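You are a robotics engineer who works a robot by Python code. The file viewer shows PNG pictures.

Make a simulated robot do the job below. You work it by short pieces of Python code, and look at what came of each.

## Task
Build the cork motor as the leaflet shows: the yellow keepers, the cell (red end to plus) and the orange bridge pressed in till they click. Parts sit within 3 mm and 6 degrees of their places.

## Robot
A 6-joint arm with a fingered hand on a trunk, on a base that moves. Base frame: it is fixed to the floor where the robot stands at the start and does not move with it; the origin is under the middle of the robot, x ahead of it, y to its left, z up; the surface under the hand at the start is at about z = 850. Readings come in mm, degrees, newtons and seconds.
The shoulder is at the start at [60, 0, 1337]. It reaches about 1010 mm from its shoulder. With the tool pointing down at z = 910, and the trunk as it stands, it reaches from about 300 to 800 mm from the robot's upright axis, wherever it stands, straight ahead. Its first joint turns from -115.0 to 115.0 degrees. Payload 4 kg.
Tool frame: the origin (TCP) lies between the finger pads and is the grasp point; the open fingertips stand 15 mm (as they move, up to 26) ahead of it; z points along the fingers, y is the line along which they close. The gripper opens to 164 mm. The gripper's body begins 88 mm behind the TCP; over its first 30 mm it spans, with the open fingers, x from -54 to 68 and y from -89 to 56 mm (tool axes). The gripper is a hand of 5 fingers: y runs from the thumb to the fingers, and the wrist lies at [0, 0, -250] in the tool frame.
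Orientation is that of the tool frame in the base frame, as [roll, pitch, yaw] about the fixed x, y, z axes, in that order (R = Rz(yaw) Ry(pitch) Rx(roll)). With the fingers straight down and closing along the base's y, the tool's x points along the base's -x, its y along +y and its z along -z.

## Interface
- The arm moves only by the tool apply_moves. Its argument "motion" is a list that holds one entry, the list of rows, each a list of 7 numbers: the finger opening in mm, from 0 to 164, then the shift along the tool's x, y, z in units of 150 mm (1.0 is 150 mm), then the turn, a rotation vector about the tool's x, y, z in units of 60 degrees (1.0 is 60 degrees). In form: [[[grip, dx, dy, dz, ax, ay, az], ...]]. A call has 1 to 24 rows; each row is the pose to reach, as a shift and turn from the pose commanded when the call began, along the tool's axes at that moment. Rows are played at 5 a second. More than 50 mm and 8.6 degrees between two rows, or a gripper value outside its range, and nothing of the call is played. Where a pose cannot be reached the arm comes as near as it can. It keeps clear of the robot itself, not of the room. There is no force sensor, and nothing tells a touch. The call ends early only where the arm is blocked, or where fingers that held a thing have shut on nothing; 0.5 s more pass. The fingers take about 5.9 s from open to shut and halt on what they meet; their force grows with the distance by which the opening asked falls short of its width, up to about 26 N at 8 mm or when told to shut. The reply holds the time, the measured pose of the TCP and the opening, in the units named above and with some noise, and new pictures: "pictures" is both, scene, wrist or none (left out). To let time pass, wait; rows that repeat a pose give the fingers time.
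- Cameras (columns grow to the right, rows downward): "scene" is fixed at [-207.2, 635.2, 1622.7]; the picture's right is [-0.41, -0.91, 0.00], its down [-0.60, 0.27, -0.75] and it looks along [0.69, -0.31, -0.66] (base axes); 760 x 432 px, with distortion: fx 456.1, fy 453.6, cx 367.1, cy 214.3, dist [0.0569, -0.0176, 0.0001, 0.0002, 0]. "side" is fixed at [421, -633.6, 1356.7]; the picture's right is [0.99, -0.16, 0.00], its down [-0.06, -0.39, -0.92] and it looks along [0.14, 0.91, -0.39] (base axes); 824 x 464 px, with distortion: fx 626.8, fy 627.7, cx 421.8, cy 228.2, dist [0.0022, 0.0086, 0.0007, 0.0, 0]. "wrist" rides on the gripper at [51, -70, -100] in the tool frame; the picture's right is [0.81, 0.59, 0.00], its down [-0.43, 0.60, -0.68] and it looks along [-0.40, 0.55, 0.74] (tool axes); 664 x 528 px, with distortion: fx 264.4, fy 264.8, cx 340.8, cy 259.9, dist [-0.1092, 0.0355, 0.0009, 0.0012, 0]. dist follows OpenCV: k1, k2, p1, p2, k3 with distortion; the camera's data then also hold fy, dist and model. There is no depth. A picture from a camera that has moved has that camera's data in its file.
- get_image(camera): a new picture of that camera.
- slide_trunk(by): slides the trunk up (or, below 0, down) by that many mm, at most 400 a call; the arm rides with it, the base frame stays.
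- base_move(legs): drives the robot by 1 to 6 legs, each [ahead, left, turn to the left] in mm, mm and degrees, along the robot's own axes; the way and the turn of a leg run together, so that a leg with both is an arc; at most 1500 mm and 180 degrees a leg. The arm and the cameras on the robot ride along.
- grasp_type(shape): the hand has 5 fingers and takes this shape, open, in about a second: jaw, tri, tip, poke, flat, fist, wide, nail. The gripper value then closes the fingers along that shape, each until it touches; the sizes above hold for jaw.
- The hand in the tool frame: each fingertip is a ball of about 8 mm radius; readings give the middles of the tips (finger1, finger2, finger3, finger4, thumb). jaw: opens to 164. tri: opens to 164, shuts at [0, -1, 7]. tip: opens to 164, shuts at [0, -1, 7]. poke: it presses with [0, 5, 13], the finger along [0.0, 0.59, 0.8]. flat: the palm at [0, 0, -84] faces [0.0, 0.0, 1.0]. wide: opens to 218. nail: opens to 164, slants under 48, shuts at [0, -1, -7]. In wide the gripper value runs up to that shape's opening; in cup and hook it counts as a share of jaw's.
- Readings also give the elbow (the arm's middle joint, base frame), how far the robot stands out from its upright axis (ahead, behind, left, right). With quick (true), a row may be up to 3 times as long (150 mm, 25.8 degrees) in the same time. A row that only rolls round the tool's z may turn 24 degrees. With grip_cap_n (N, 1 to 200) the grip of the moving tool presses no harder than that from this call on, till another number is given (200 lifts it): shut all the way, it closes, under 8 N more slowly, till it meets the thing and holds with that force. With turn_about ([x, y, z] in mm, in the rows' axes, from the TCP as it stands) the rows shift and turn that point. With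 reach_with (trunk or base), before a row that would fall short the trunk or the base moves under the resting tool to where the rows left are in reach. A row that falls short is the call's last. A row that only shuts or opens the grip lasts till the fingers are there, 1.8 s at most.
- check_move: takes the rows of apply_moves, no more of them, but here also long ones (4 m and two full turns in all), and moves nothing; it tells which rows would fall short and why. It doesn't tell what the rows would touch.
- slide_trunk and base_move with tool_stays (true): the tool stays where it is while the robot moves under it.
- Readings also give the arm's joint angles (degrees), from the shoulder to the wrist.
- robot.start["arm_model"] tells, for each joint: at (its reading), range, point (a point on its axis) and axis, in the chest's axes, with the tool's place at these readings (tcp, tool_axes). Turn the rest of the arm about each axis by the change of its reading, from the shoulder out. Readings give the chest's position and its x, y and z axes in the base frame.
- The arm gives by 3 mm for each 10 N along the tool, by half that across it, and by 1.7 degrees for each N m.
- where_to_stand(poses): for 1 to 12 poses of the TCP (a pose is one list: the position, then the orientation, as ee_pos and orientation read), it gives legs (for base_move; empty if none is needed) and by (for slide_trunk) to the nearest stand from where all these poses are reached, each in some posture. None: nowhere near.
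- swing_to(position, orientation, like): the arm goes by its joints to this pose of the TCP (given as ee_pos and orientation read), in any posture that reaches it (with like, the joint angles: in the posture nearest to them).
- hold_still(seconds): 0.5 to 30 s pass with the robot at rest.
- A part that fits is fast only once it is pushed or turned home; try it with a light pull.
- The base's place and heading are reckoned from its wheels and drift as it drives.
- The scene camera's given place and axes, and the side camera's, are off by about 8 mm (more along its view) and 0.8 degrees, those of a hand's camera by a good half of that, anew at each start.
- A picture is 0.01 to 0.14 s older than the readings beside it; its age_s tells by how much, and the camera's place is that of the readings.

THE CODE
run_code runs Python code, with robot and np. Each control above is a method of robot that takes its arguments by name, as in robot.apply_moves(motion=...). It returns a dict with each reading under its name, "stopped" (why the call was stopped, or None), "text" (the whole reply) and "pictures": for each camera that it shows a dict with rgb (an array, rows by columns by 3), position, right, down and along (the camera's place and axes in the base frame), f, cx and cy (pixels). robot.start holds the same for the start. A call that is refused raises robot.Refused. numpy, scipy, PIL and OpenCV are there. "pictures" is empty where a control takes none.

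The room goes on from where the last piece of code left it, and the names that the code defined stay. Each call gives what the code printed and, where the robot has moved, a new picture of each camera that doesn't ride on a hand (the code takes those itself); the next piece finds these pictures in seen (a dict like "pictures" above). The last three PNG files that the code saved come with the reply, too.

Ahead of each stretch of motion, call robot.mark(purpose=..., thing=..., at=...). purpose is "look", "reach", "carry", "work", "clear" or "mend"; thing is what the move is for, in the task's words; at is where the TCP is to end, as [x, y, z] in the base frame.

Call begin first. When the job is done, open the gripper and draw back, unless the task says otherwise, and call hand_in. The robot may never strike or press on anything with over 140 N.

Request:
begin()

```text
The code runs in /workdir/runs/start0.
t: 0.0
ee_pos: [508.0, -34.0, 1175.7]
orientation: [180.0, -0.2, 180.0]
opening: 163.9
shape: jaw
fingertips: [[85.4, -27.9, 6.2], [52.5, 73.1, 7.0], [-53.2, 73.0, 7.2], [-84.5, -28.4, 6.7], [-0.1, -89.9, 6.4]]
joint angles: [4.5, 14.0, 0.0, 118.3, 0.0, 47.7, -94.5]
elbow: [186.2, -9.2, 1670.9]
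trunk travel left (down, up): [-865.0, 125.0]
robot x, y, heading: [5.2, -1.8, 0.2]
stands out: [605.0, 308.0, 308.0, 308.0]
chest position: [1.4, 1.6, 1337.0]
chest axes: [[1.0, 0.0, -0.0012], [0.0, 1.0, -0.0007], [0.0012, 0.0007, 1.0]]
at 0 s; pictures: scene, side
```

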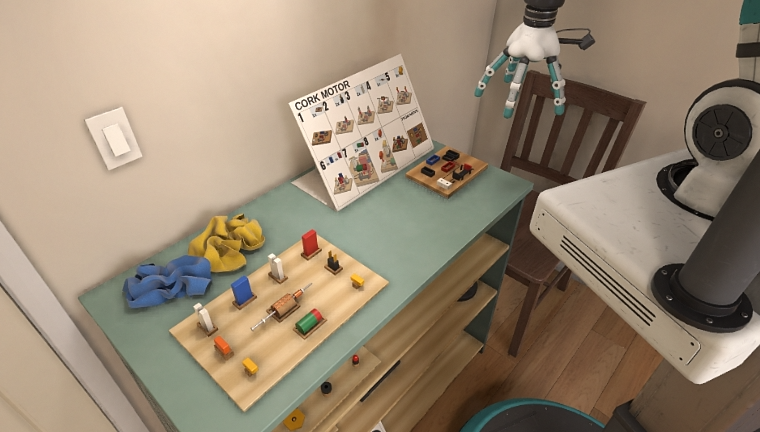

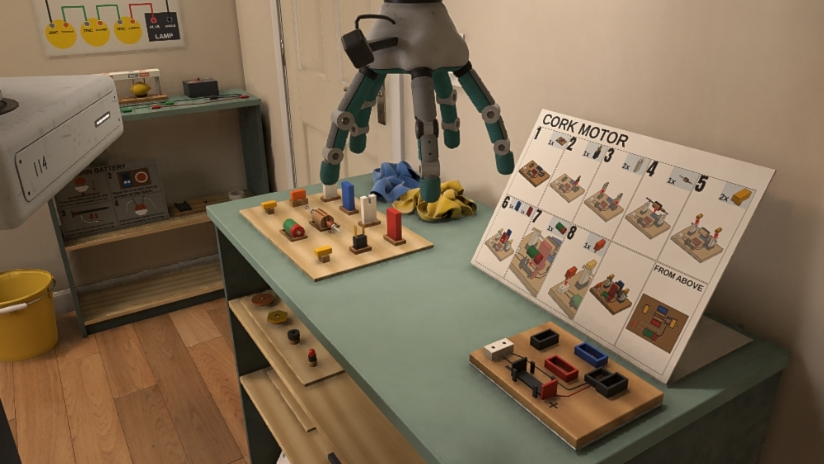

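```python
from PIL import Image
import cv2
print(robot.start.keys())
print(robot.start['text'])
print(robot.start['arm_model'])
P={}
for c in ['scene','side','wrist']:
    r=robot.get_image(camera=c)
    P[c]=r['pictures'][c]
    print(c,{k:v for k,v in P[c].items() if k!='rgb'})
def crop(p,box,s,name):
    im=Image.fromarray(p['rgb'] if isinstance(p,dict) else p).crop(box)
    im=im.resize((int(im.width*s),int(im.height*s)),Image.LANCZOS); im.save(name)
crop(P['side'],(460,100,790,390),4,'a.png')
crop(P['scene'],(160,210,400,420),5,'b.png')
crop(P['wrist'],(0,0,664,528),2,'c.png')
```

```text
dict_keys(['stopped', 'text', 't', 'ee_pos', 'orientation', 'opening', 'shape', 'fingertips', 'joint angles', 'elbow', 'trunk travel left (down, up)', 'robot x, y, heading', 'stands out', 'chest position', 'chest axes', 'pictures', 'arm_model'])
t: 0.0
ee_pos: [508.0, -34.0, 1175.7]
orientation: [180.0, -0.2, 180.0]
opening: 163.9
shape: jaw
fingertips: [[85.4, -27.9, 6.2], [52.5, 73.1, 7.0], [-53.2, 73.0, 7.2], [-84.5, -28.4, 6.7], [-0.1, -89.9, 6.4]]
joint angles: [4.5, 14.0, 0.0, 118.3, 0.0, 47.7, -94.5]
elbow: [186.2, -9.2, 1670.9]
trunk travel left (down, up): [-865.0, 125.0]
robot x, y, heading: [5.2, -1.8, 0.2]
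stands out: [605.0, 308.0, 308.0, 308.0]
chest position: [1.4, 1.6, 1337.0]
chest axes: [[1.0, 0.0, -0.0012], [0.0, 1.0, -0.0007], [0.0012, 0.0007, 1.0]]
{'at': [4.51, 13.96, 0.0, 118.32, -0.01, 47.73, -94.51], 'range': [[-112.0, 112.0], [-18.0, 155.0], [0.0, 0.0], [2.0, 147.0], [-164.0, 164.0], [-81.0, 81.0], [-172.0, 172.0]], 'point': [[58.6, -0.9, -99.6], [58.5, -1.0, 0.4], [83.8, -3.1, 103.1], [180.6, -10.9, 333.5], [302.2, -20.4, 275.4], [505.2, -36.3, 90.7], [505.3, -36.2, 20.7]], 'axis': [[0.0012, 0.0007, -1.0], [0.0786, 0.9969, 0.0008], [0.0, 0.0, 0.0], [0.0786, 0.9969, 0.0008], [0.7384, -0.0577, -0.6719], [0.0785, 0.9969, 0.0008], [0.0011, 0.0007, -1.0]], 'slides': [False, False, False, False, False, False, False], 'tcp': [505.5, -36.1, -159.3], 'tool_axes': [[-1.0, -0.0001, -0.0011], [-0.0001, 1.0, 0.0007], [0.0011, 0.0007, -1.0]]}
scene {'position': array([-207.2,  635.2, 1622.7]), 'right': array([-0.4082, -0.9129,  0.    ]), 'down': array([-0.6019,  0.2691, -0.7519]), 'along': array([ 0.6864, -0.3069, -0.6593]), 'f': 456.1, 'cx': 367.1, 'cy': 214.3, 'fy': 453.6, 'dist': array([ 0.0569, -0.0176,  0.0001,  0.0002,  0.    ]), 'model': 'radial', 'age_s': 0.049}
side {'position': array([ 421. , -633.6, 1356.7]), 'right': array([ 0.9878, -0.1554,  0.    ]), 'down': array([-0.061 , -0.3878, -0.9197]), 'along': array([ 0.143 ,  0.9085, -0.3926]), 'f': 626.8, 'cx': 421.8, 'cy': 228.2, 'fy': 627.7, 'dist': array([0.0022, 0.0086, 0.0007, 0.    , 0.    ]), 'model': 'radial', 'age_s': 0.042}
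wrist {'position': array([ 458.5, -103.5, 1277.2]), 'right': array([-8.082e-01,  5.888e-01,  4.000e-04]), 'down': array([0.4339, 0.5953, 0.6763]), 'along': array([ 0.3979,  0.5469, -0.7366]), 'f': 264.4, 'cx': 340.8, 'cy': 259.9, 'fy': 264.8, 'dist': array([-0.1092,  0.0355,  0.0009,  0.0012,  0.    ]), 'model': 'radial', 'age_s': 0.037}
at 0 s; pictures: a.png, b.png, c.png
```

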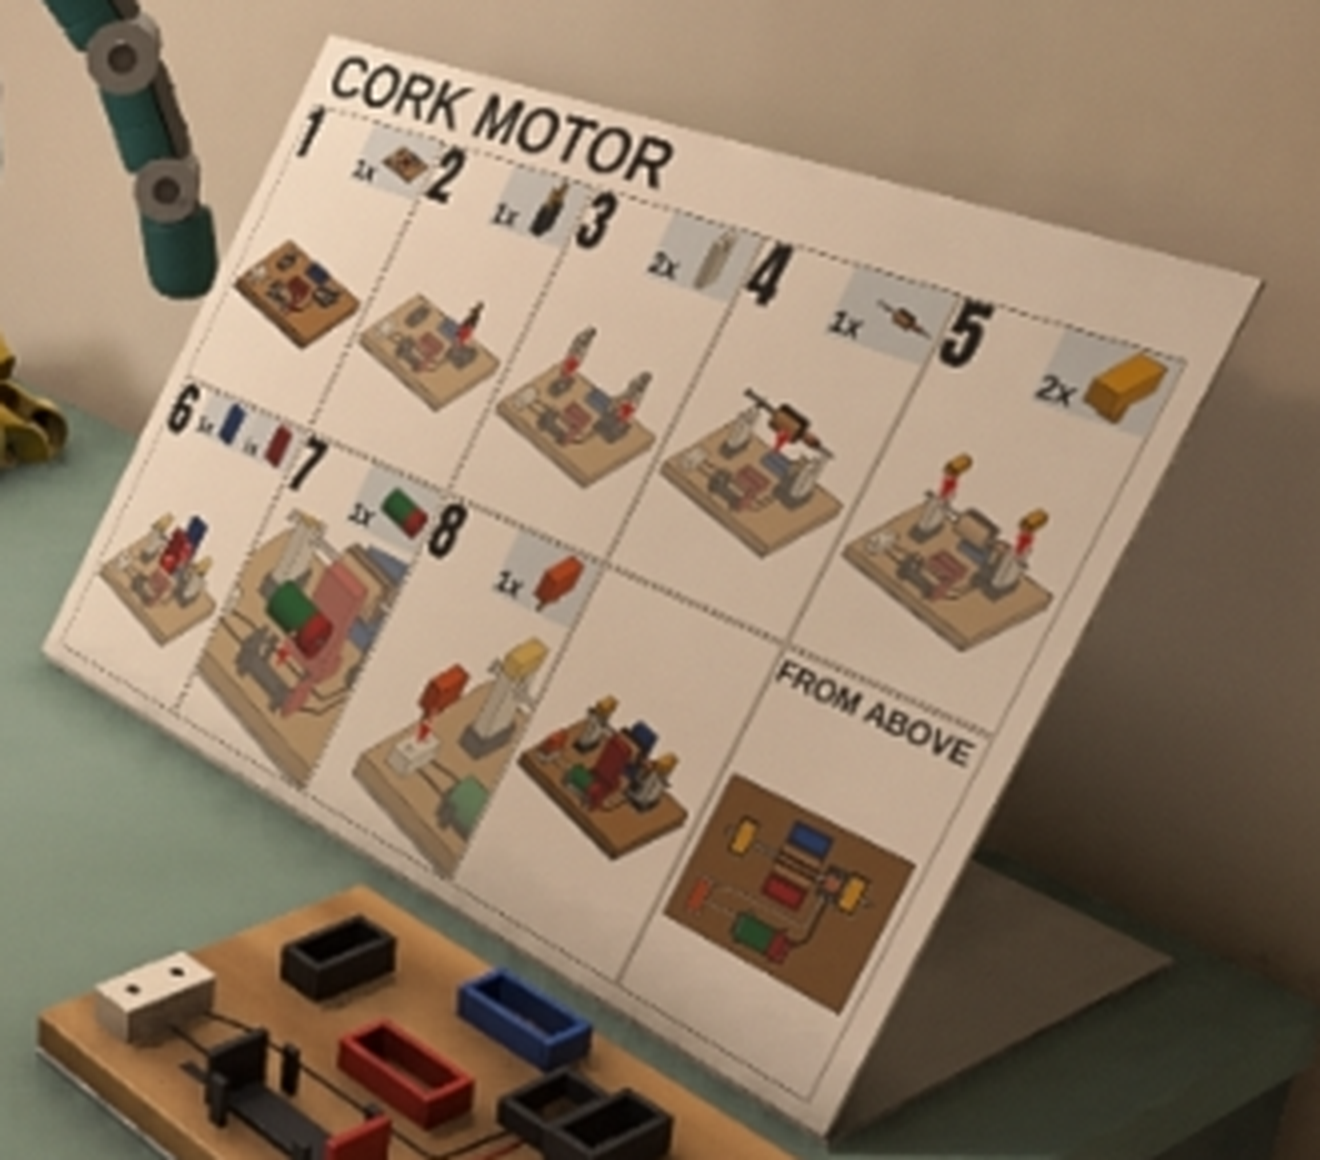

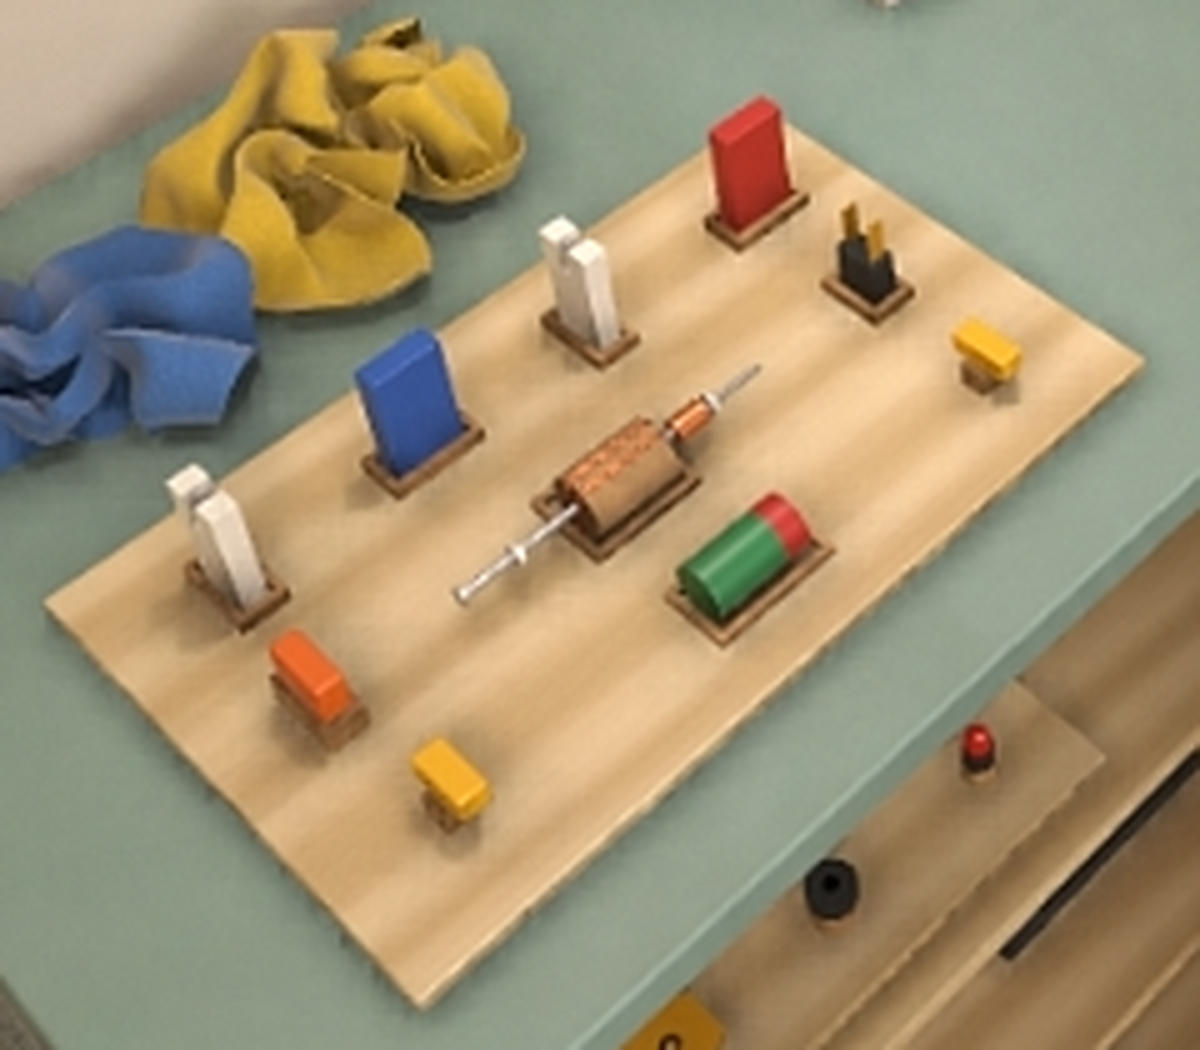

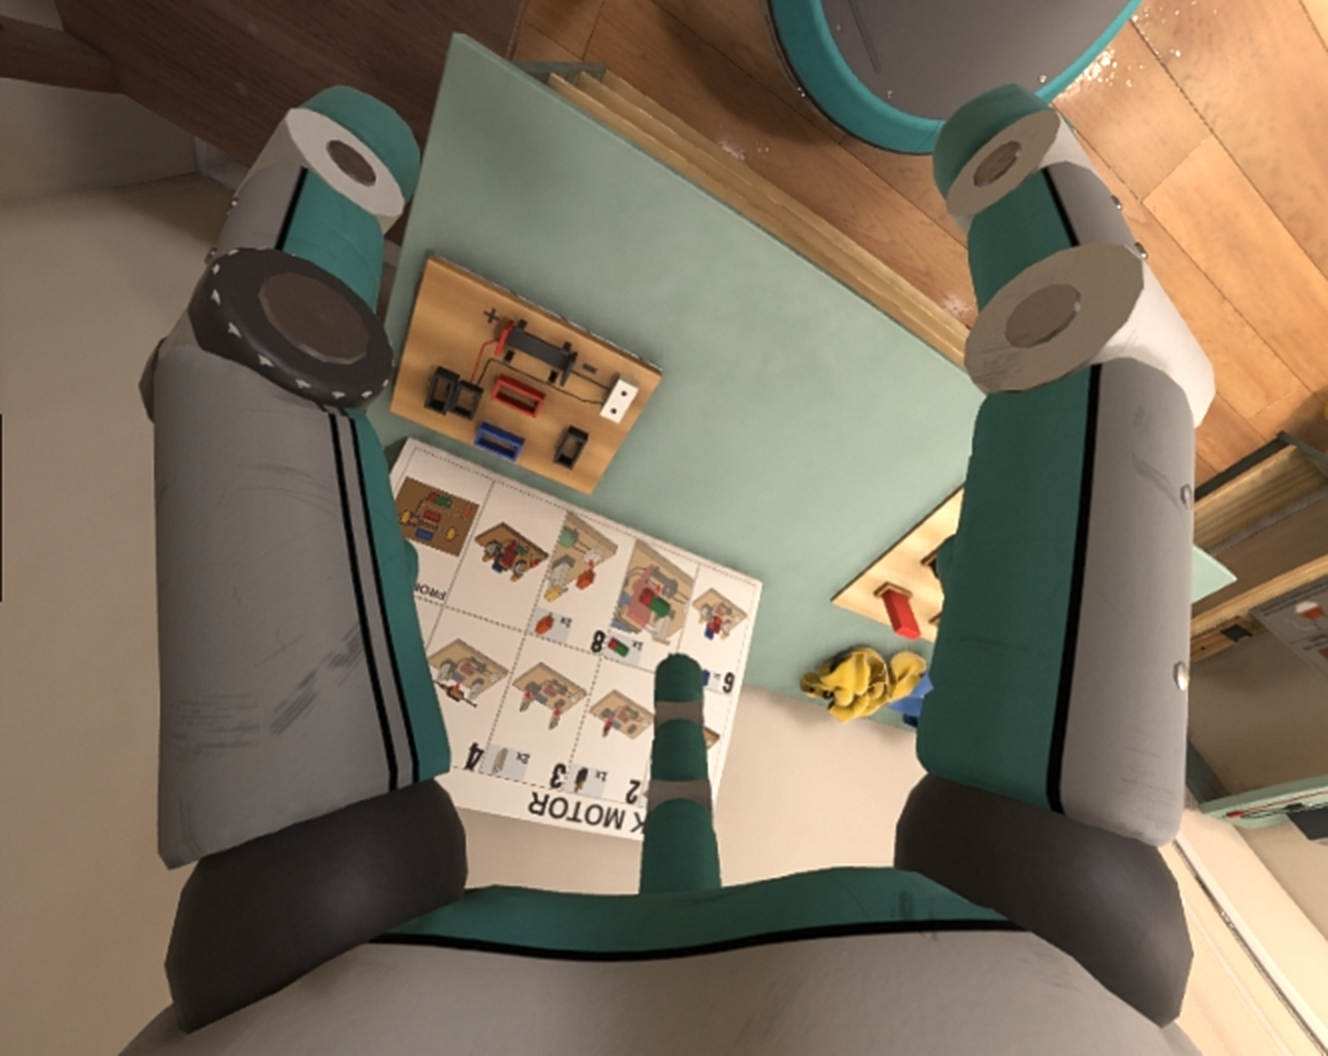

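```python
def avg(c,n=8):
    acc=None
    for i in range(n):
        p=robot.get_image(camera=c)['pictures'][c]
        acc=p['rgb'].astype(float) if acc is None else acc+p['rgb']
    p=dict(p); p['rgbf']=acc/n; p['rgb']=np.clip(acc/n+.5,0,255).astype(np.uint8); return p
import time
t0=time.time()
P0={c:avg(c,10) for c in ['scene','side','wrist']}
print(time.time()-t0)
crop(P0['side'],(460,310,670,460),7,'a.png')
crop(P0['side'],(230,170,440,290),7,'b.png')
crop(P0['wrist'],(180,115,345,260),8,'c.png')
print(robot.get_image(camera='side')['text'])
```

```text
10.196478366851807
taken
at 0 s; pictures: a.png, b.png, c.png
```

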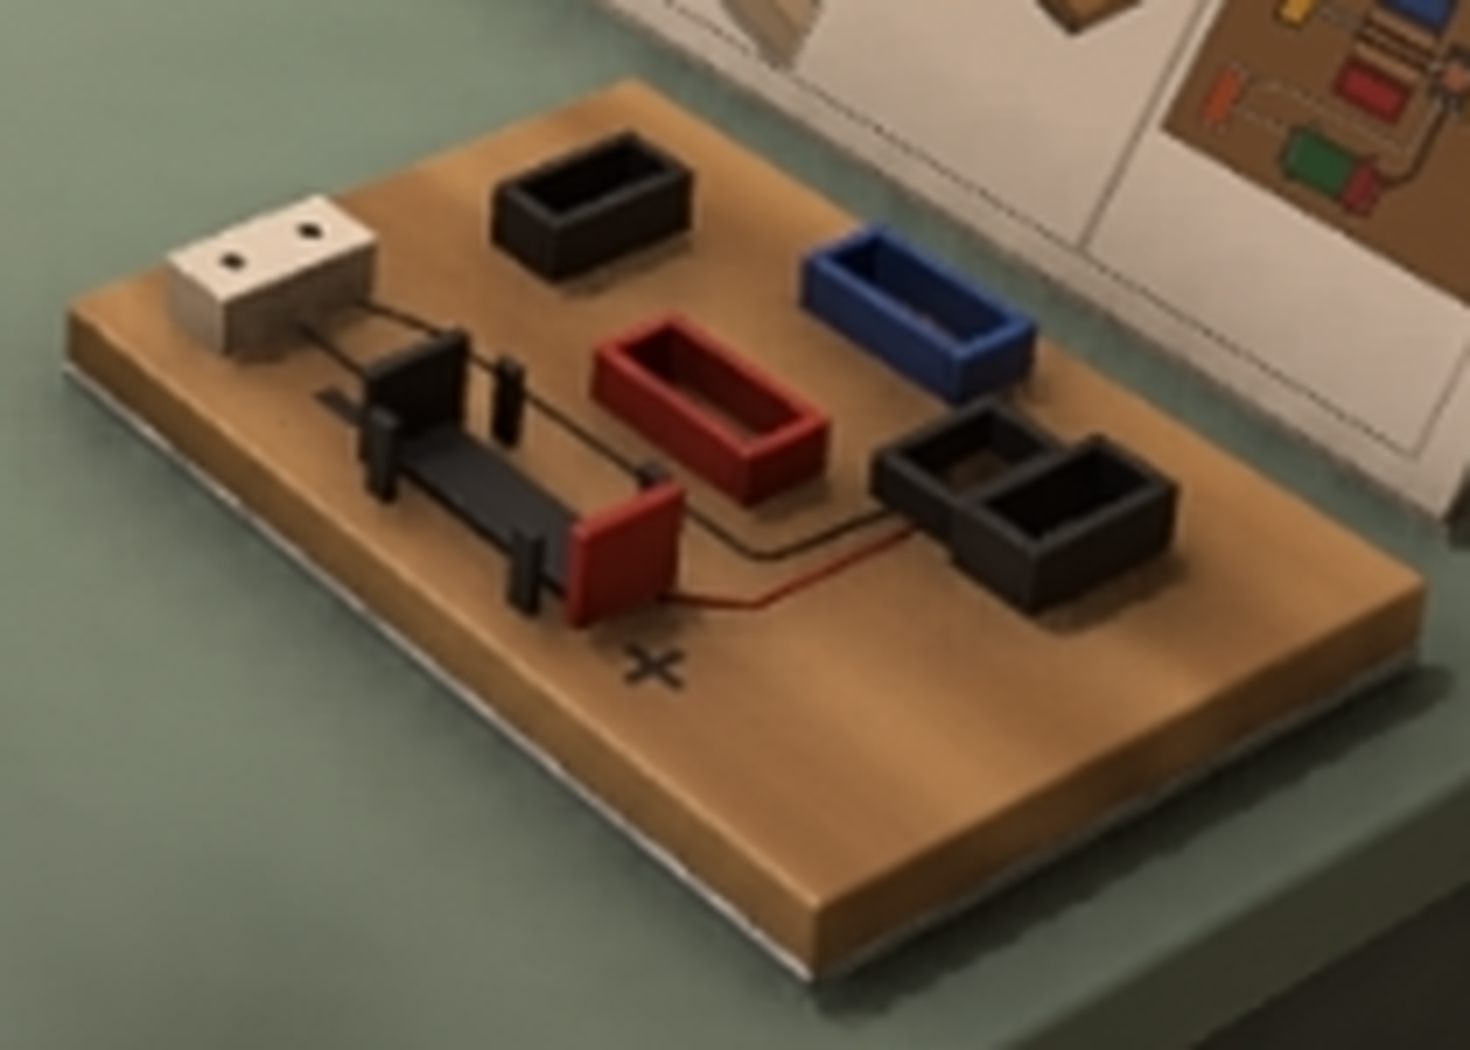

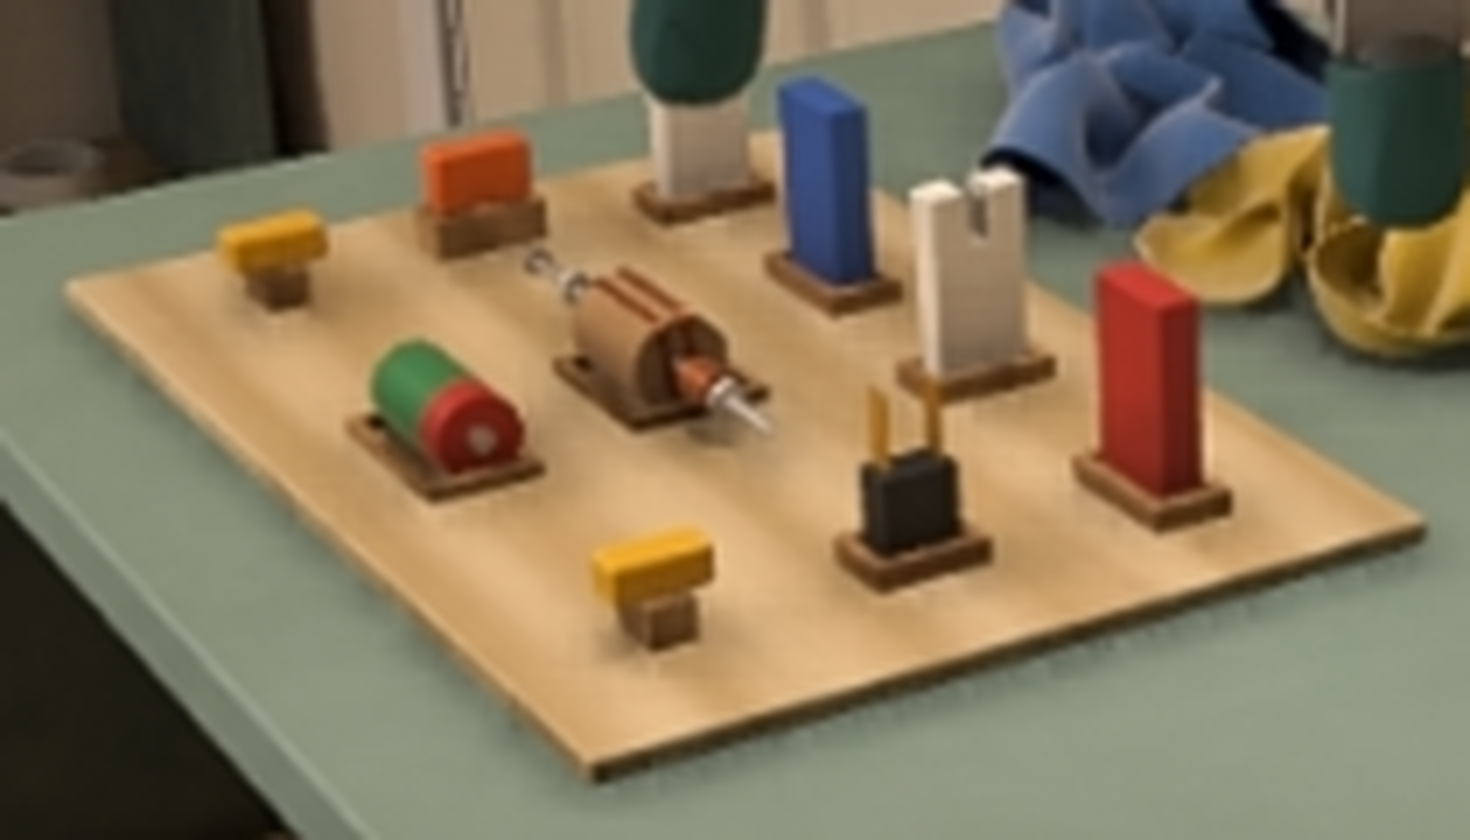

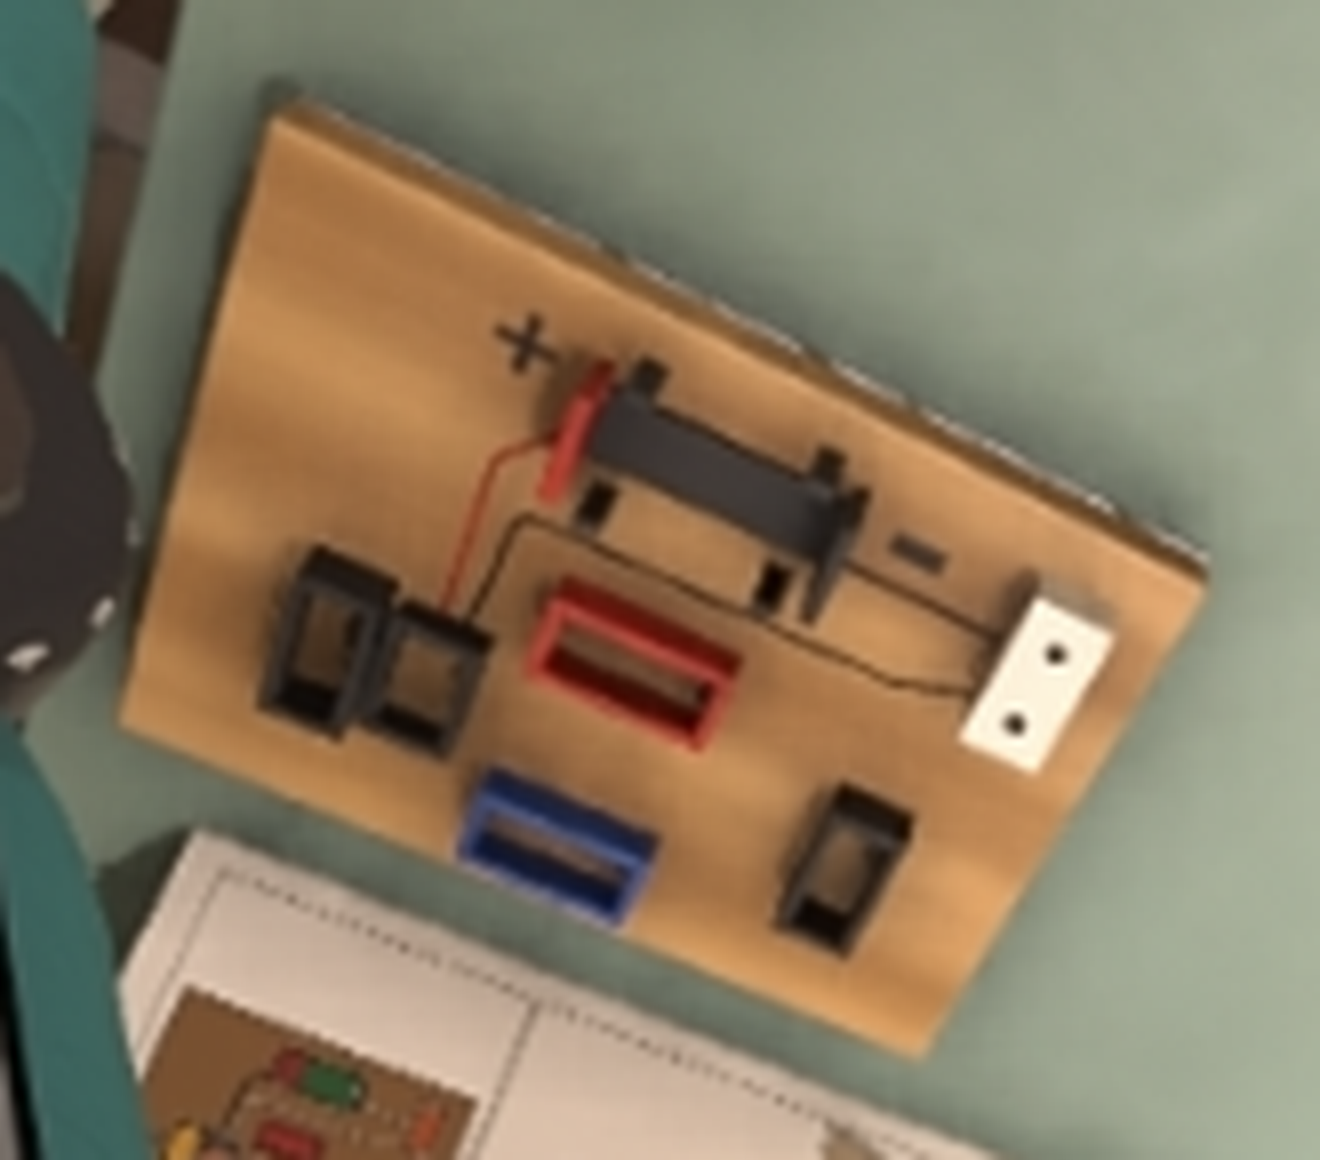

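```python
def rect(p,pts,W,H,name):
    M=cv2.getPerspectiveTransform(np.float32(pts),np.float32([[0,0],[W,0],[W,H],[0,H]]))
    Image.fromarray(cv2.warpPerspective(p['rgb'],M,(W,H),flags=cv2.INTER_LANCZOS4)).save(name)
rect(P0['side'],[[542,109],[775.5,170],[666.5,385],[470.5,263]],1600,1150,'a.png')
rect(P0['scene'],[[289,102],[401,54],[433,150],[337.5,210.5]],1600,1150,'b.png')
crop(P0['scene'],(395,135,500,205),12,'c.png')
```

```text
at 0 s; pictures: a.png, b.png, c.png
```

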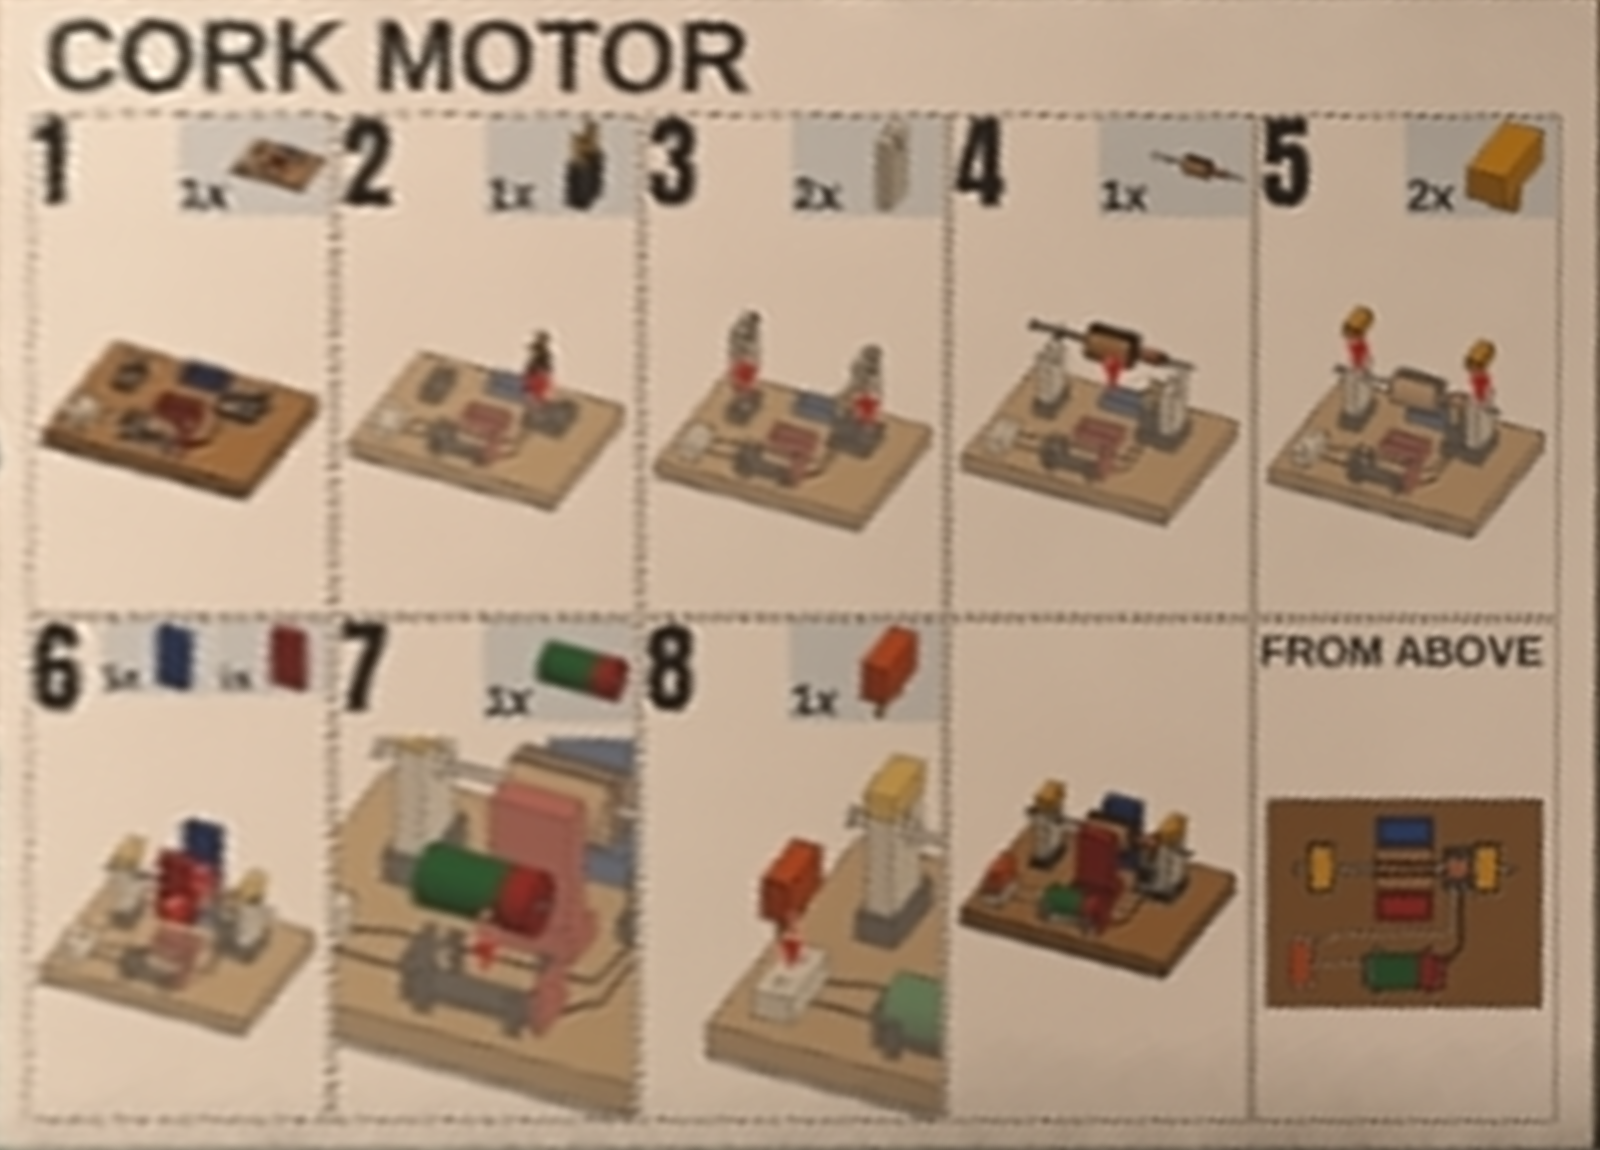

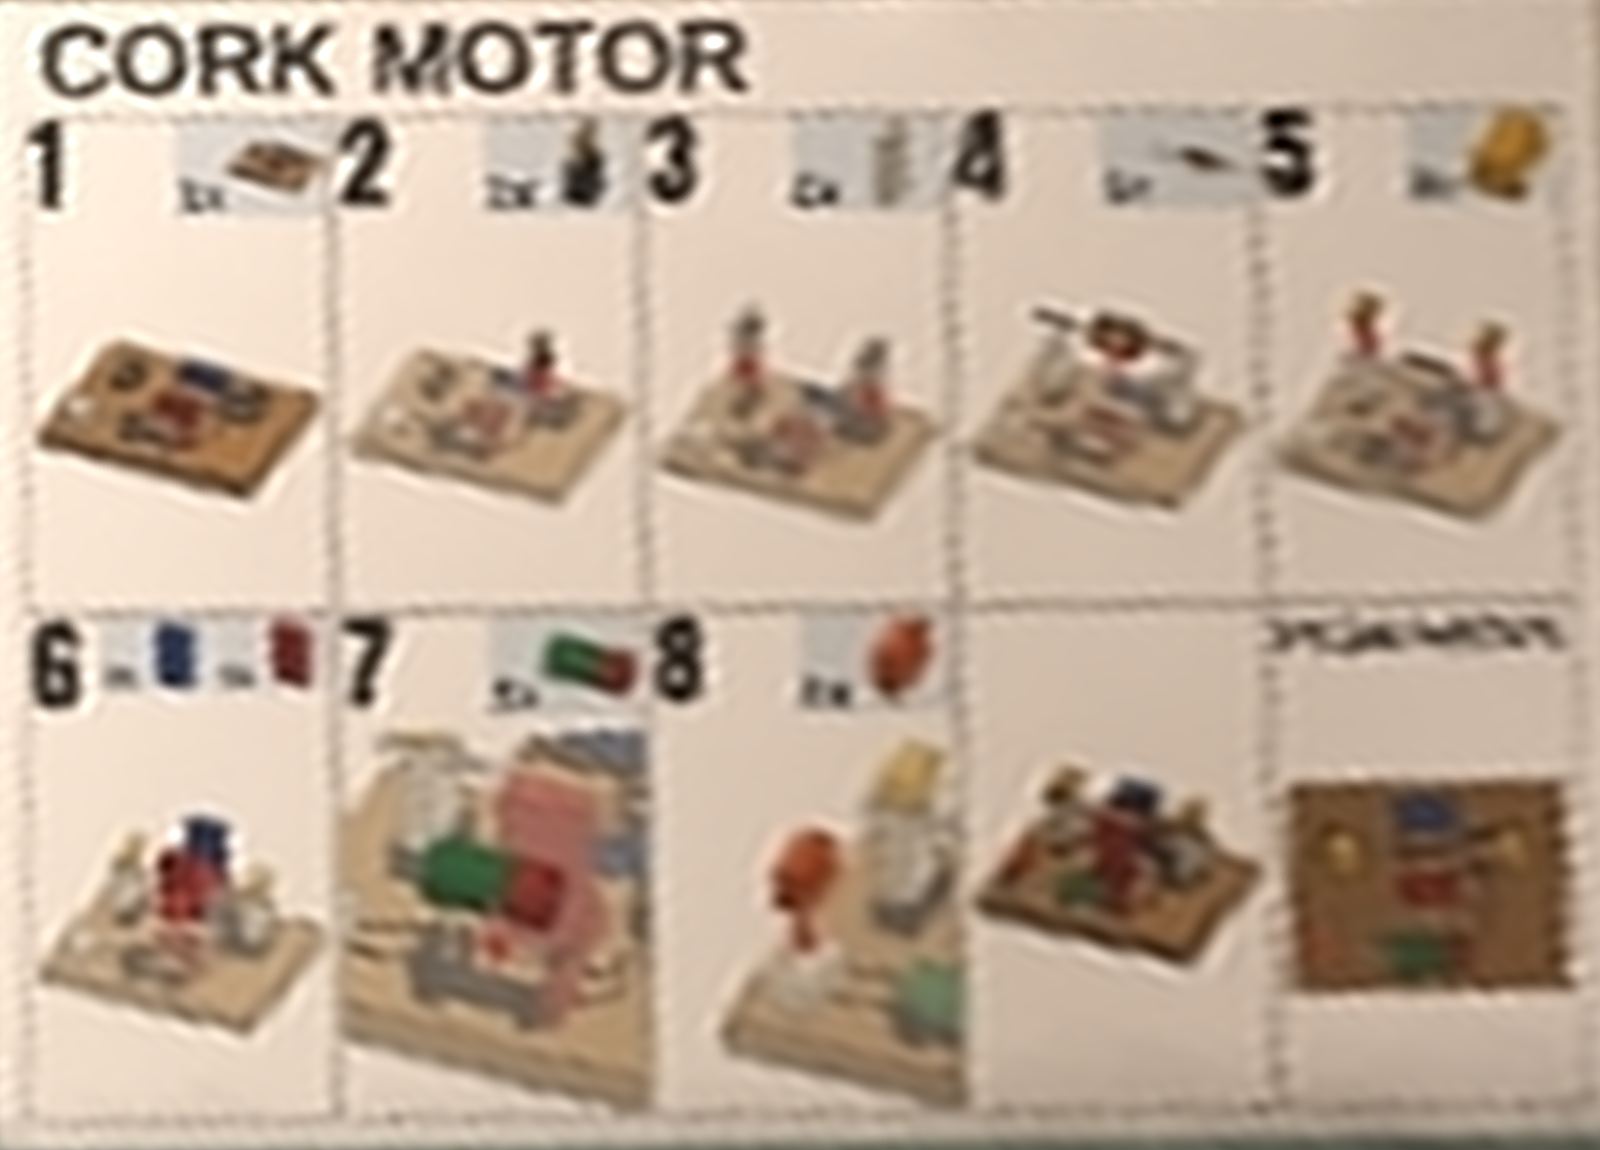

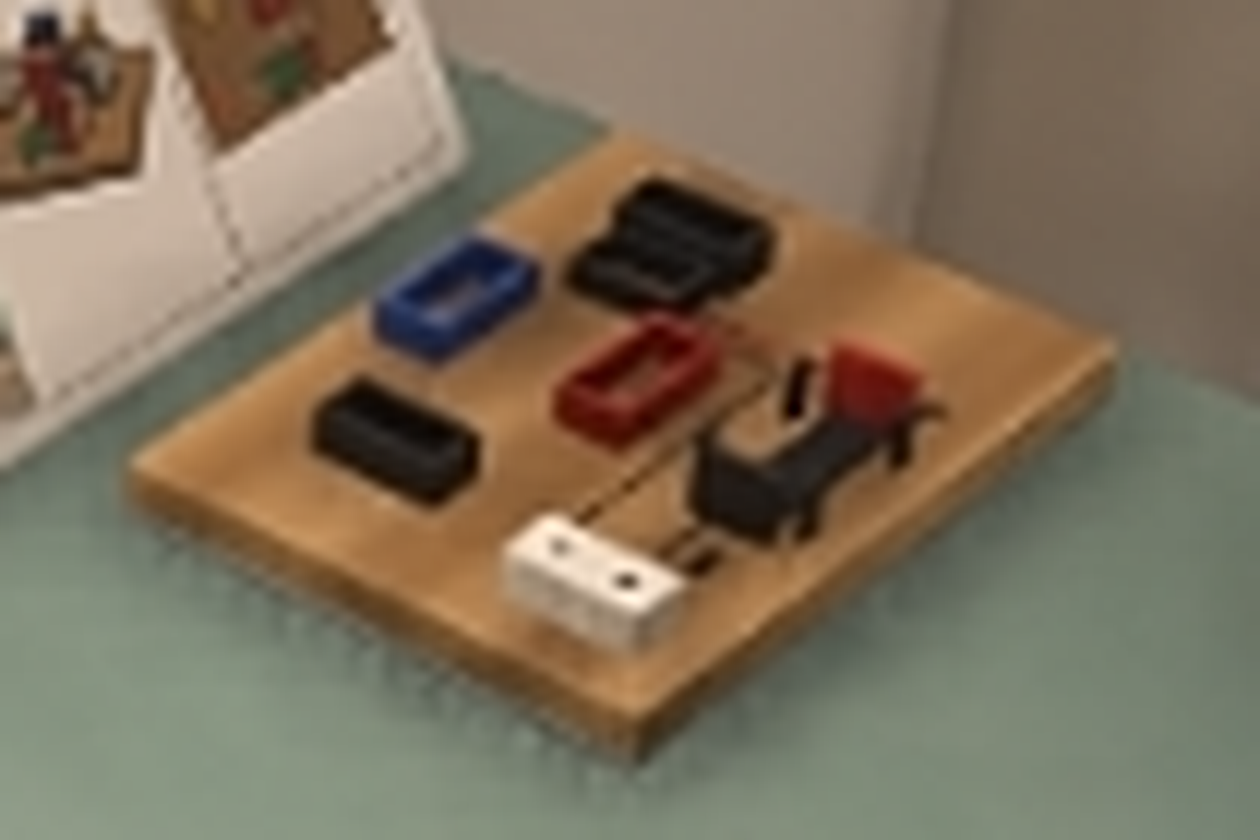

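```python
from scipy.spatial.transform import Rotation as Rot
from scipy.optimize import least_squares
from PIL import ImageDraw, ImageFont
np.set_printoptions(precision=2,suppress=True,linewidth=160)
def camof(p):
    R=np.array([p['right'],p['down'],p['along']],float).T
    u,s,vt=np.linalg.svd(R); R=u@vt
    return dict(R=R,t=np.array(p['position'],float),K=np.array([[p['f'],0,p['cx']],[0,p['fy'],p['cy']],[0,0,1.]]),d=np.array(p['dist'],float))
def proj(c,X):
    X=np.atleast_2d(np.array(X,float)); Y=(X-c['t'])@c['R']
    x=Y[:,0]/Y[:,2]; y=Y[:,1]/Y[:,2]; k1,k2,p1,p2,k3=c['d']; r2=x*x+y*y
    f=1+k1*r2+k2*r2**2+k3*r2**3
    xd=x*f+2*p1*x*y+p2*(r2+2*x*x); yd=y*f+p1*(r2+2*y*y)+2*p2*x*y
    return np.c_[c['K'][0,0]*xd+c['K'][0,2],c['K'][1,1]*yd+c['K'][1,2]]
def ray(c,uv):
    uv=np.atleast_2d(np.array(uv,float))
    n=cv2.undistortPointsIter(uv.reshape(-1,1,2),c['K'],c['d'],None,None,(3,100,1e-10)).reshape(-1,2)
    d=np.c_[n,np.ones(len(n))]@c['R'].T
    return d/np.linalg.norm(d,axis=1)[:,None]
def onz(c,uv,z):
    d=ray(c,uv); s=(z-c['t'][2])/d[:,2]; return c['t']+d*s[:,None]
def tri(obs):
    A=np.zeros((3,3));b=np.zeros(3)
    for c,uv in obs:
        d=ray(c,uv)[0]; M=np.eye(3)-np.outer(d,d); A+=M; b+=M@c['t']
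    X=np.linalg.solve(A,b)
    return X,[np.round(proj(c,X)[0]-uv,1).tolist() for c,uv in obs]
C0={k:camof(P0[k]) for k in P0}
def uc(x,y,x0,y0,s): return [x0+x/s-0.5,y0+y/s-0.5]
sd=lambda x,y:uc(x,y,460,310,7); wr=lambda x,y:uc(x,y,180,115,8); sc=lambda x,y:uc(x,y,395,135,12)
pts={'b_nl':(sd(68,305),wr(1205,590),sc(640,715)),
'b_fl':(sd(632,77),wr(922,1060),sc(128,465)),
'b_fr':(sd(1425,580),wr(118,720),sc(625,125)),
'b_nr':(sd(818,908),wr(272,120),sc(1120,342)),
'h_n':(sd(233,261),wr(1057,654),sc(627,580)),
'h_f':(sd(309,231),wr(1015,724),sc(560,546)),
'plus':(sd(654,667),wr(527,343),None)}
for k,v in pts.items():
    print(k,*tri([(C0[n],uv) for n,uv in zip(['side','wrist','scene'],v) if uv]))
sd2=lambda x,y:uc(x,y,230,170,7); sc2=lambda x,y:uc(x,y,160,210,5)
tp={'t_nl':(sd2(66,287),sc2(422,1003)),'t_nr':(sd2(594,766),sc2(1143,357)),'t_fr':(sd2(1427,522),sc2(790,122)),
'kL':(sd2(272,222),sc2(451,770)),'kR':(sd2(654,545),sc2(987,340)),'bridge':(sd2(476,140),sc2(309,663)),'blue':(sd2(822,92),sc2(397,357)),
'red':(sd2(1147,282),sc2(745,120)),'postR':(sd2(968,185),sc2(574,241)),'brush':(sd2(910,462),sc2(865,253)),'cellend':(sd2(482,438),sc2(790,520))}
for k,v in tp.items():
    print(k,*tri([(C0[n],uv) for n,uv in zip(['side','scene'],v) if uv]))
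for a,b in zip([[542,109],[775.5,170],[666.5,385],[470.5,263]],[[289,102],[401,54],[433,150],[337.5,210.5]]):
    print('leaf',*tri([(C0['side'],a),(C0['scene'],b)]))
```

```text
b_nl [588.9   53.33 866.9 ] [[-3.3, 5.0], [2.8, -4.4], [-3.7, -4.8]]
b_fl [721.48 111.26 869.21] [[-3.4, 5.0], [2.6, -4.2], [-3.1, -5.7]]
b_fr [797.76 -70.96 872.35] [[-4.7, 5.9], [2.7, -5.1], [-2.9, -5.5]]
b_nr [ 666.78 -128.15  868.74] [[-4.3, 6.9], [3.4, -5.6], [-3.7, -5.0]]
h_n [617.33  40.83 881.98] [[-3.4, 5.2], [2.8, -4.5], [-3.5, -5.0]]
h_f [634.42  47.88 882.52] [[-3.2, 5.0], [3.0, -4.6], [-3.4, -5.1]]
plus [666.63 -68.06 877.02] [[0.5, -0.3], [0.3, -0.3]]
t_nl [221.12 677.14 855.3 ] [[-2.2, 1.6], [-1.9, -2.8]]
t_nr [380.84 327.22 854.95] [[-3.9, 3.1], [-2.3, -3.1]]
t_fr [597.08 417.8  856.05] [[-6.0, 6.5], [-3.1, -5.9]]
kL [287.23 648.34 882.52] [[-2.6, 2.1], [-2.1, -3.3]]
kR [397.47 394.27 881.37] [[-3.8, 3.3], [-2.3, -3.5]]
bridge [347.44 685.68 891.34] [[-2.7, 2.5], [-2.2, -3.7]]
blue [453.85 625.51 921.17] [[-2.7, 2.9], [-2.0, -3.6]]
red [531.55 454.1  920.31] [[-3.5, 3.9], [-2.0, -3.8]]
postR [490.89 543.72 918.39] [[-3.1, 3.3], [-2.0, -3.7]]
brush [464.28 424.6  885.47] [[-3.9, 3.8], [-2.3, -3.8]]
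cellend [351.34 500.03 869.34] [[-3.4, 2.8], [-2.3, -3.5]]
leaf [ 788.64  396.99 1111.99] [[-2.9, 5.2], [-1.1, -4.2]]
leaf [ 948.04   14.02 1111.67] [[-6.8, 10.4], [-0.6, -5.2]]
leaf [816.97 -39.28 849.79] [[-9.0, 10.4], [-2.2, -5.1]]
leaf [654.34 340.07 854.15] [[-4.2, 4.8], [-2.0, -3.9]]
at 0 s; pictures: none, as the robot has not moved
```

```python
print('side edge',onz(C0['side'],[[206,206],[300,311],[436,462]],850))
print('scene edge',onz(C0['scene'],[[534,183],[400,303],[262,428]],850))
print('wrist edge',onz(C0['wrist'],[[228,16],[350,100],[480,190],[618,289]],850))
print('postL',onz(C0['scene'],[sc2(205,492)],918), onz(C0['scene'],[sc2(574,241)],918))
poses=[[410,735,900,180,0,203],[410,735,1000,180,0,203],[760,-50,900,180,0,203],[760,-50,1000,180,0,203],[760,20,900,180,0,203]]
print(robot.where_to_stand(poses=poses)['text'])
```

```text
side edge [[ 146.74  739.78  850.  ]
 [ 364.82  241.67  850.  ]
 [ 519.36 -108.96  850.  ]]
scene edge [[ 529.39 -199.88  850.  ]
 [ 310.16  328.31  850.  ]
 [ 175.49  654.84  850.  ]]
wrist edge [[ 560.64 -202.11  850.  ]
 [ 493.92  -32.27  850.  ]
 [ 383.66  223.17  850.  ]
 [ 152.76  733.86  850.  ]]
postL [[409.15 703.29 918.  ]] [[478.95 542.67 918.  ]]
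legs: [[75.0, 75.0, 0.0]]
by: -100.0
at 0 s; pictures: scene, side
```

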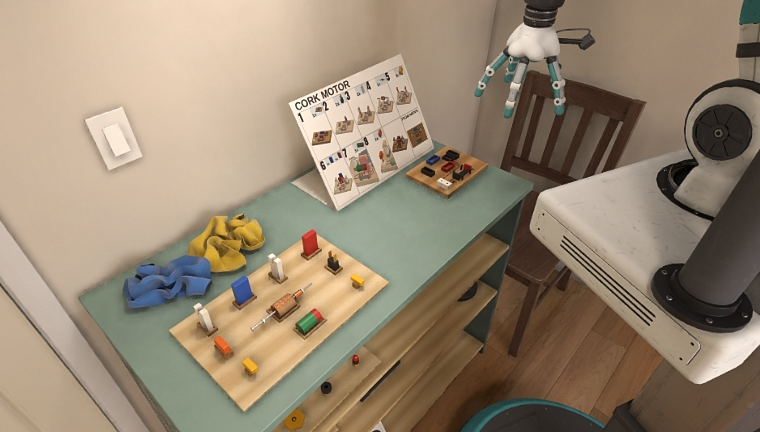

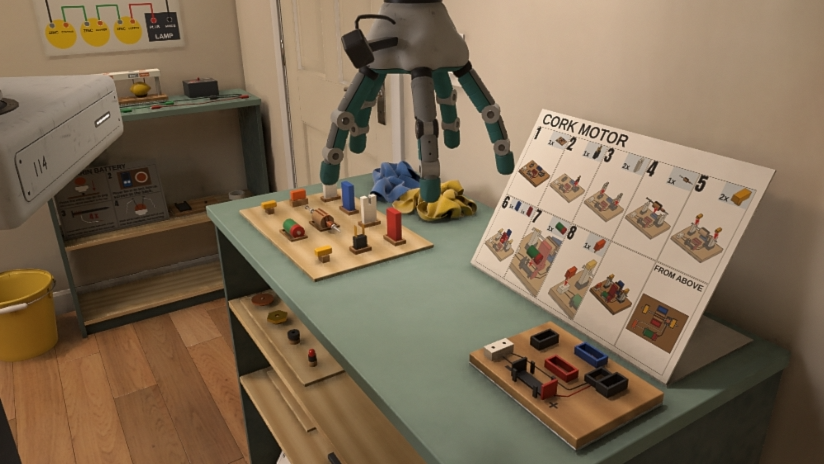

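```python
for i in range(4):
    r=robot.get_image(camera='wrist'); p=r['pictures']['wrist']
    print({k:v for k,v in r.items() if k not in('pictures',)}, p['position'].tolist(),p['right'].tolist(),p['along'].tolist())
print([m for m in dir(robot) if not m.startswith('_')])
print(robot.check_move(motion=[[[164,0,0,0.1,0,0,0]]]))
print(robot.start['pictures'].keys())
```

```text
{'stopped': None, 'text': 'taken', 'taken': ''} [458.5, -103.5, 1277.2] [-0.8082, 0.5888, 0.0004] [0.3979, 0.5469, -0.7366]
{'stopped': None, 'text': 'taken', 'taken': ''} [458.5, -103.5, 1277.2] [-0.8082, 0.5888, 0.0004] [0.3979, 0.5469, -0.7366]
{'stopped': None, 'text': 'taken', 'taken': ''} [458.5, -103.5, 1277.2] [-0.8082, 0.5888, 0.0004] [0.3979, 0.5469, -0.7366]
{'stopped': None, 'text': 'taken', 'taken': ''} [458.5, -103.5, 1277.2] [-0.8082, 0.5888, 0.0004] [0.3979, 0.5469, -0.7366]
['Refused', 'start']
{'stopped': None, 'text': 'every row is in reach\nfingertips at the last pose, as now bent (base frame): [[422.0, -63.0, 1155.0], [454.0, 38.0, 1155.0], [560.0, 38.0, 1155.0], [592.0, -63.0, 1155.0], [507.0, -125.0, 1155.0]]', 'every row is in reach': '', 'fingertips at the last pose, as now bent (base frame)': [[422.0, -63.0, 1155.0], [454.0, 38.0, 1155.0], [560.0, 38.0, 1155.0], [592.0, -63.0, 1155.0], [507.0, -125.0, 1155.0]], 'pictures': {}}
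dict_keys(['scene', 'wrist', 'side'])
at 0 s; pictures: scene, side
```

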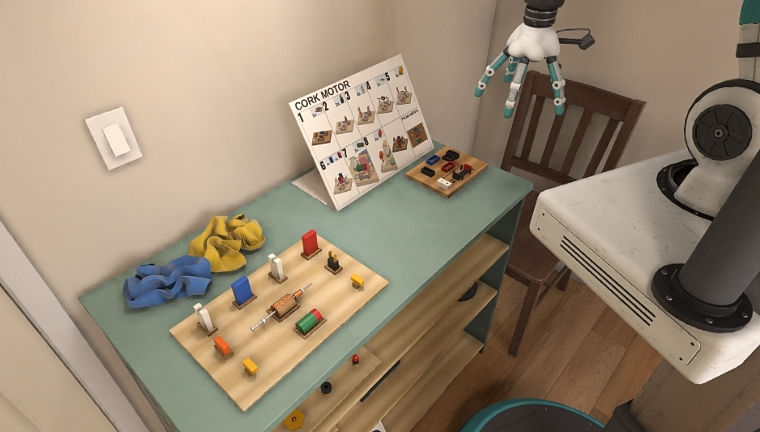

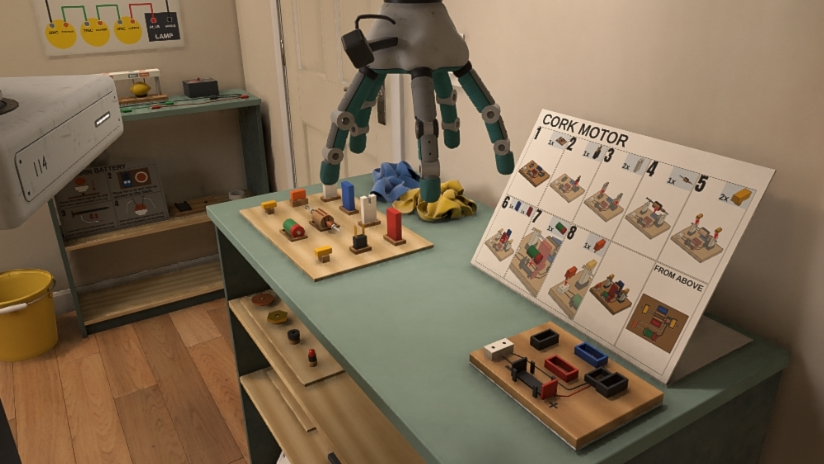

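```python
LOG=[]; IM={}
def show(r):
    print({k:r.get(k) for k in ['t','stopped','ee_pos','orientation','opening','shape']}); print('tips',r.get('fingertips')); print('q',r.get('joint angles'),'chest',r.get('chest position'),r.get('robot x, y, heading'))
def snap(name,cams=('wrist',),n=4):
    IM[name]={c:avg(c,n) for c in cams}; IM[name]['r']={k:v for k,v in LAST.items() if k!='pictures'}
    return IM[name]
IM['start']=dict(P0); IM['start']['r']={k:v for k,v in robot.start.items() if k!='pictures'}
robot.mark(purpose='reach',thing='brush block',at=[537,70,1177])
LAST=robot.base_move(legs=[[30,105,0]]); print(LAST['text'])
LAST=robot.grasp_type(shape='tip'); print(LAST['text'])
s=snap('s1',('wrist','side','scene'),6)
print(s['wrist']['position'].tolist(),s['wrist']['right'].tolist())
crop(s['wrist'],(0,0,664,528),2,'c.png')
```

```text
t: 1.6
ee_pos: [538.7, 72.3, 1176.0]
orientation: [-179.9, -0.3, -179.9]
opening: 163.9
shape: jaw
fingertips: [[85.4, -27.9, 6.2], [52.5, 73.1, 7.0], [-53.2, 73.0, 7.2], [-84.5, -28.4, 6.7], [-0.1, -89.9, 6.4]]
joint angles: [4.4, 14.0, 0.0, 118.2, -0.1, 47.8, -94.4]
elbow: [211.6, 98.2, 1668.5]
trunk travel left (down, up): [-865.0, 125.0]
robot x, y, heading: [33.8, 101.3, 0.4]
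stands out: [605.0, 335.0, 308.0, 308.0]
chest position: [31.2, 105.3, 1337.7]
chest axes: [[1.0, 0.0012, -0.0013], [-0.0012, 1.0, -0.0013], [0.0013, 0.0013, 1.0]]
t: 2.5
ee_pos: [536.9, 72.1, 1176.2]
orientation: [-179.9, -0.2, -179.9]
opening: 163.9
shape: tip
fingertips: [[110.6, -36.1, -8.5], [52.5, 73.1, 7.0], [-53.2, 73.0, 7.2], [-110.8, -35.3, -8.8], [-0.1, -89.9, 6.4]]
joint angles: [4.4, 14.0, 0.0, 118.3, -0.1, 47.8, -94.4]
elbow: [211.6, 98.2, 1668.5]
trunk travel left (down, up): [-865.0, 125.0]
robot x, y, heading: [33.8, 101.3, 0.4]
stands out: [633.0, 335.0, 308.0, 308.0]
chest position: [32.4, 105.6, 1335.9]
chest axes: [[1.0, 0.0011, -0.0012], [-0.0011, 1.0, -0.0007], [0.0012, 0.0007, 1.0]]
[487.4, 0.9, 1276.5] [-0.8101, 0.5863, 0.002]
at 3 s; pictures: scene, side, c.png
```

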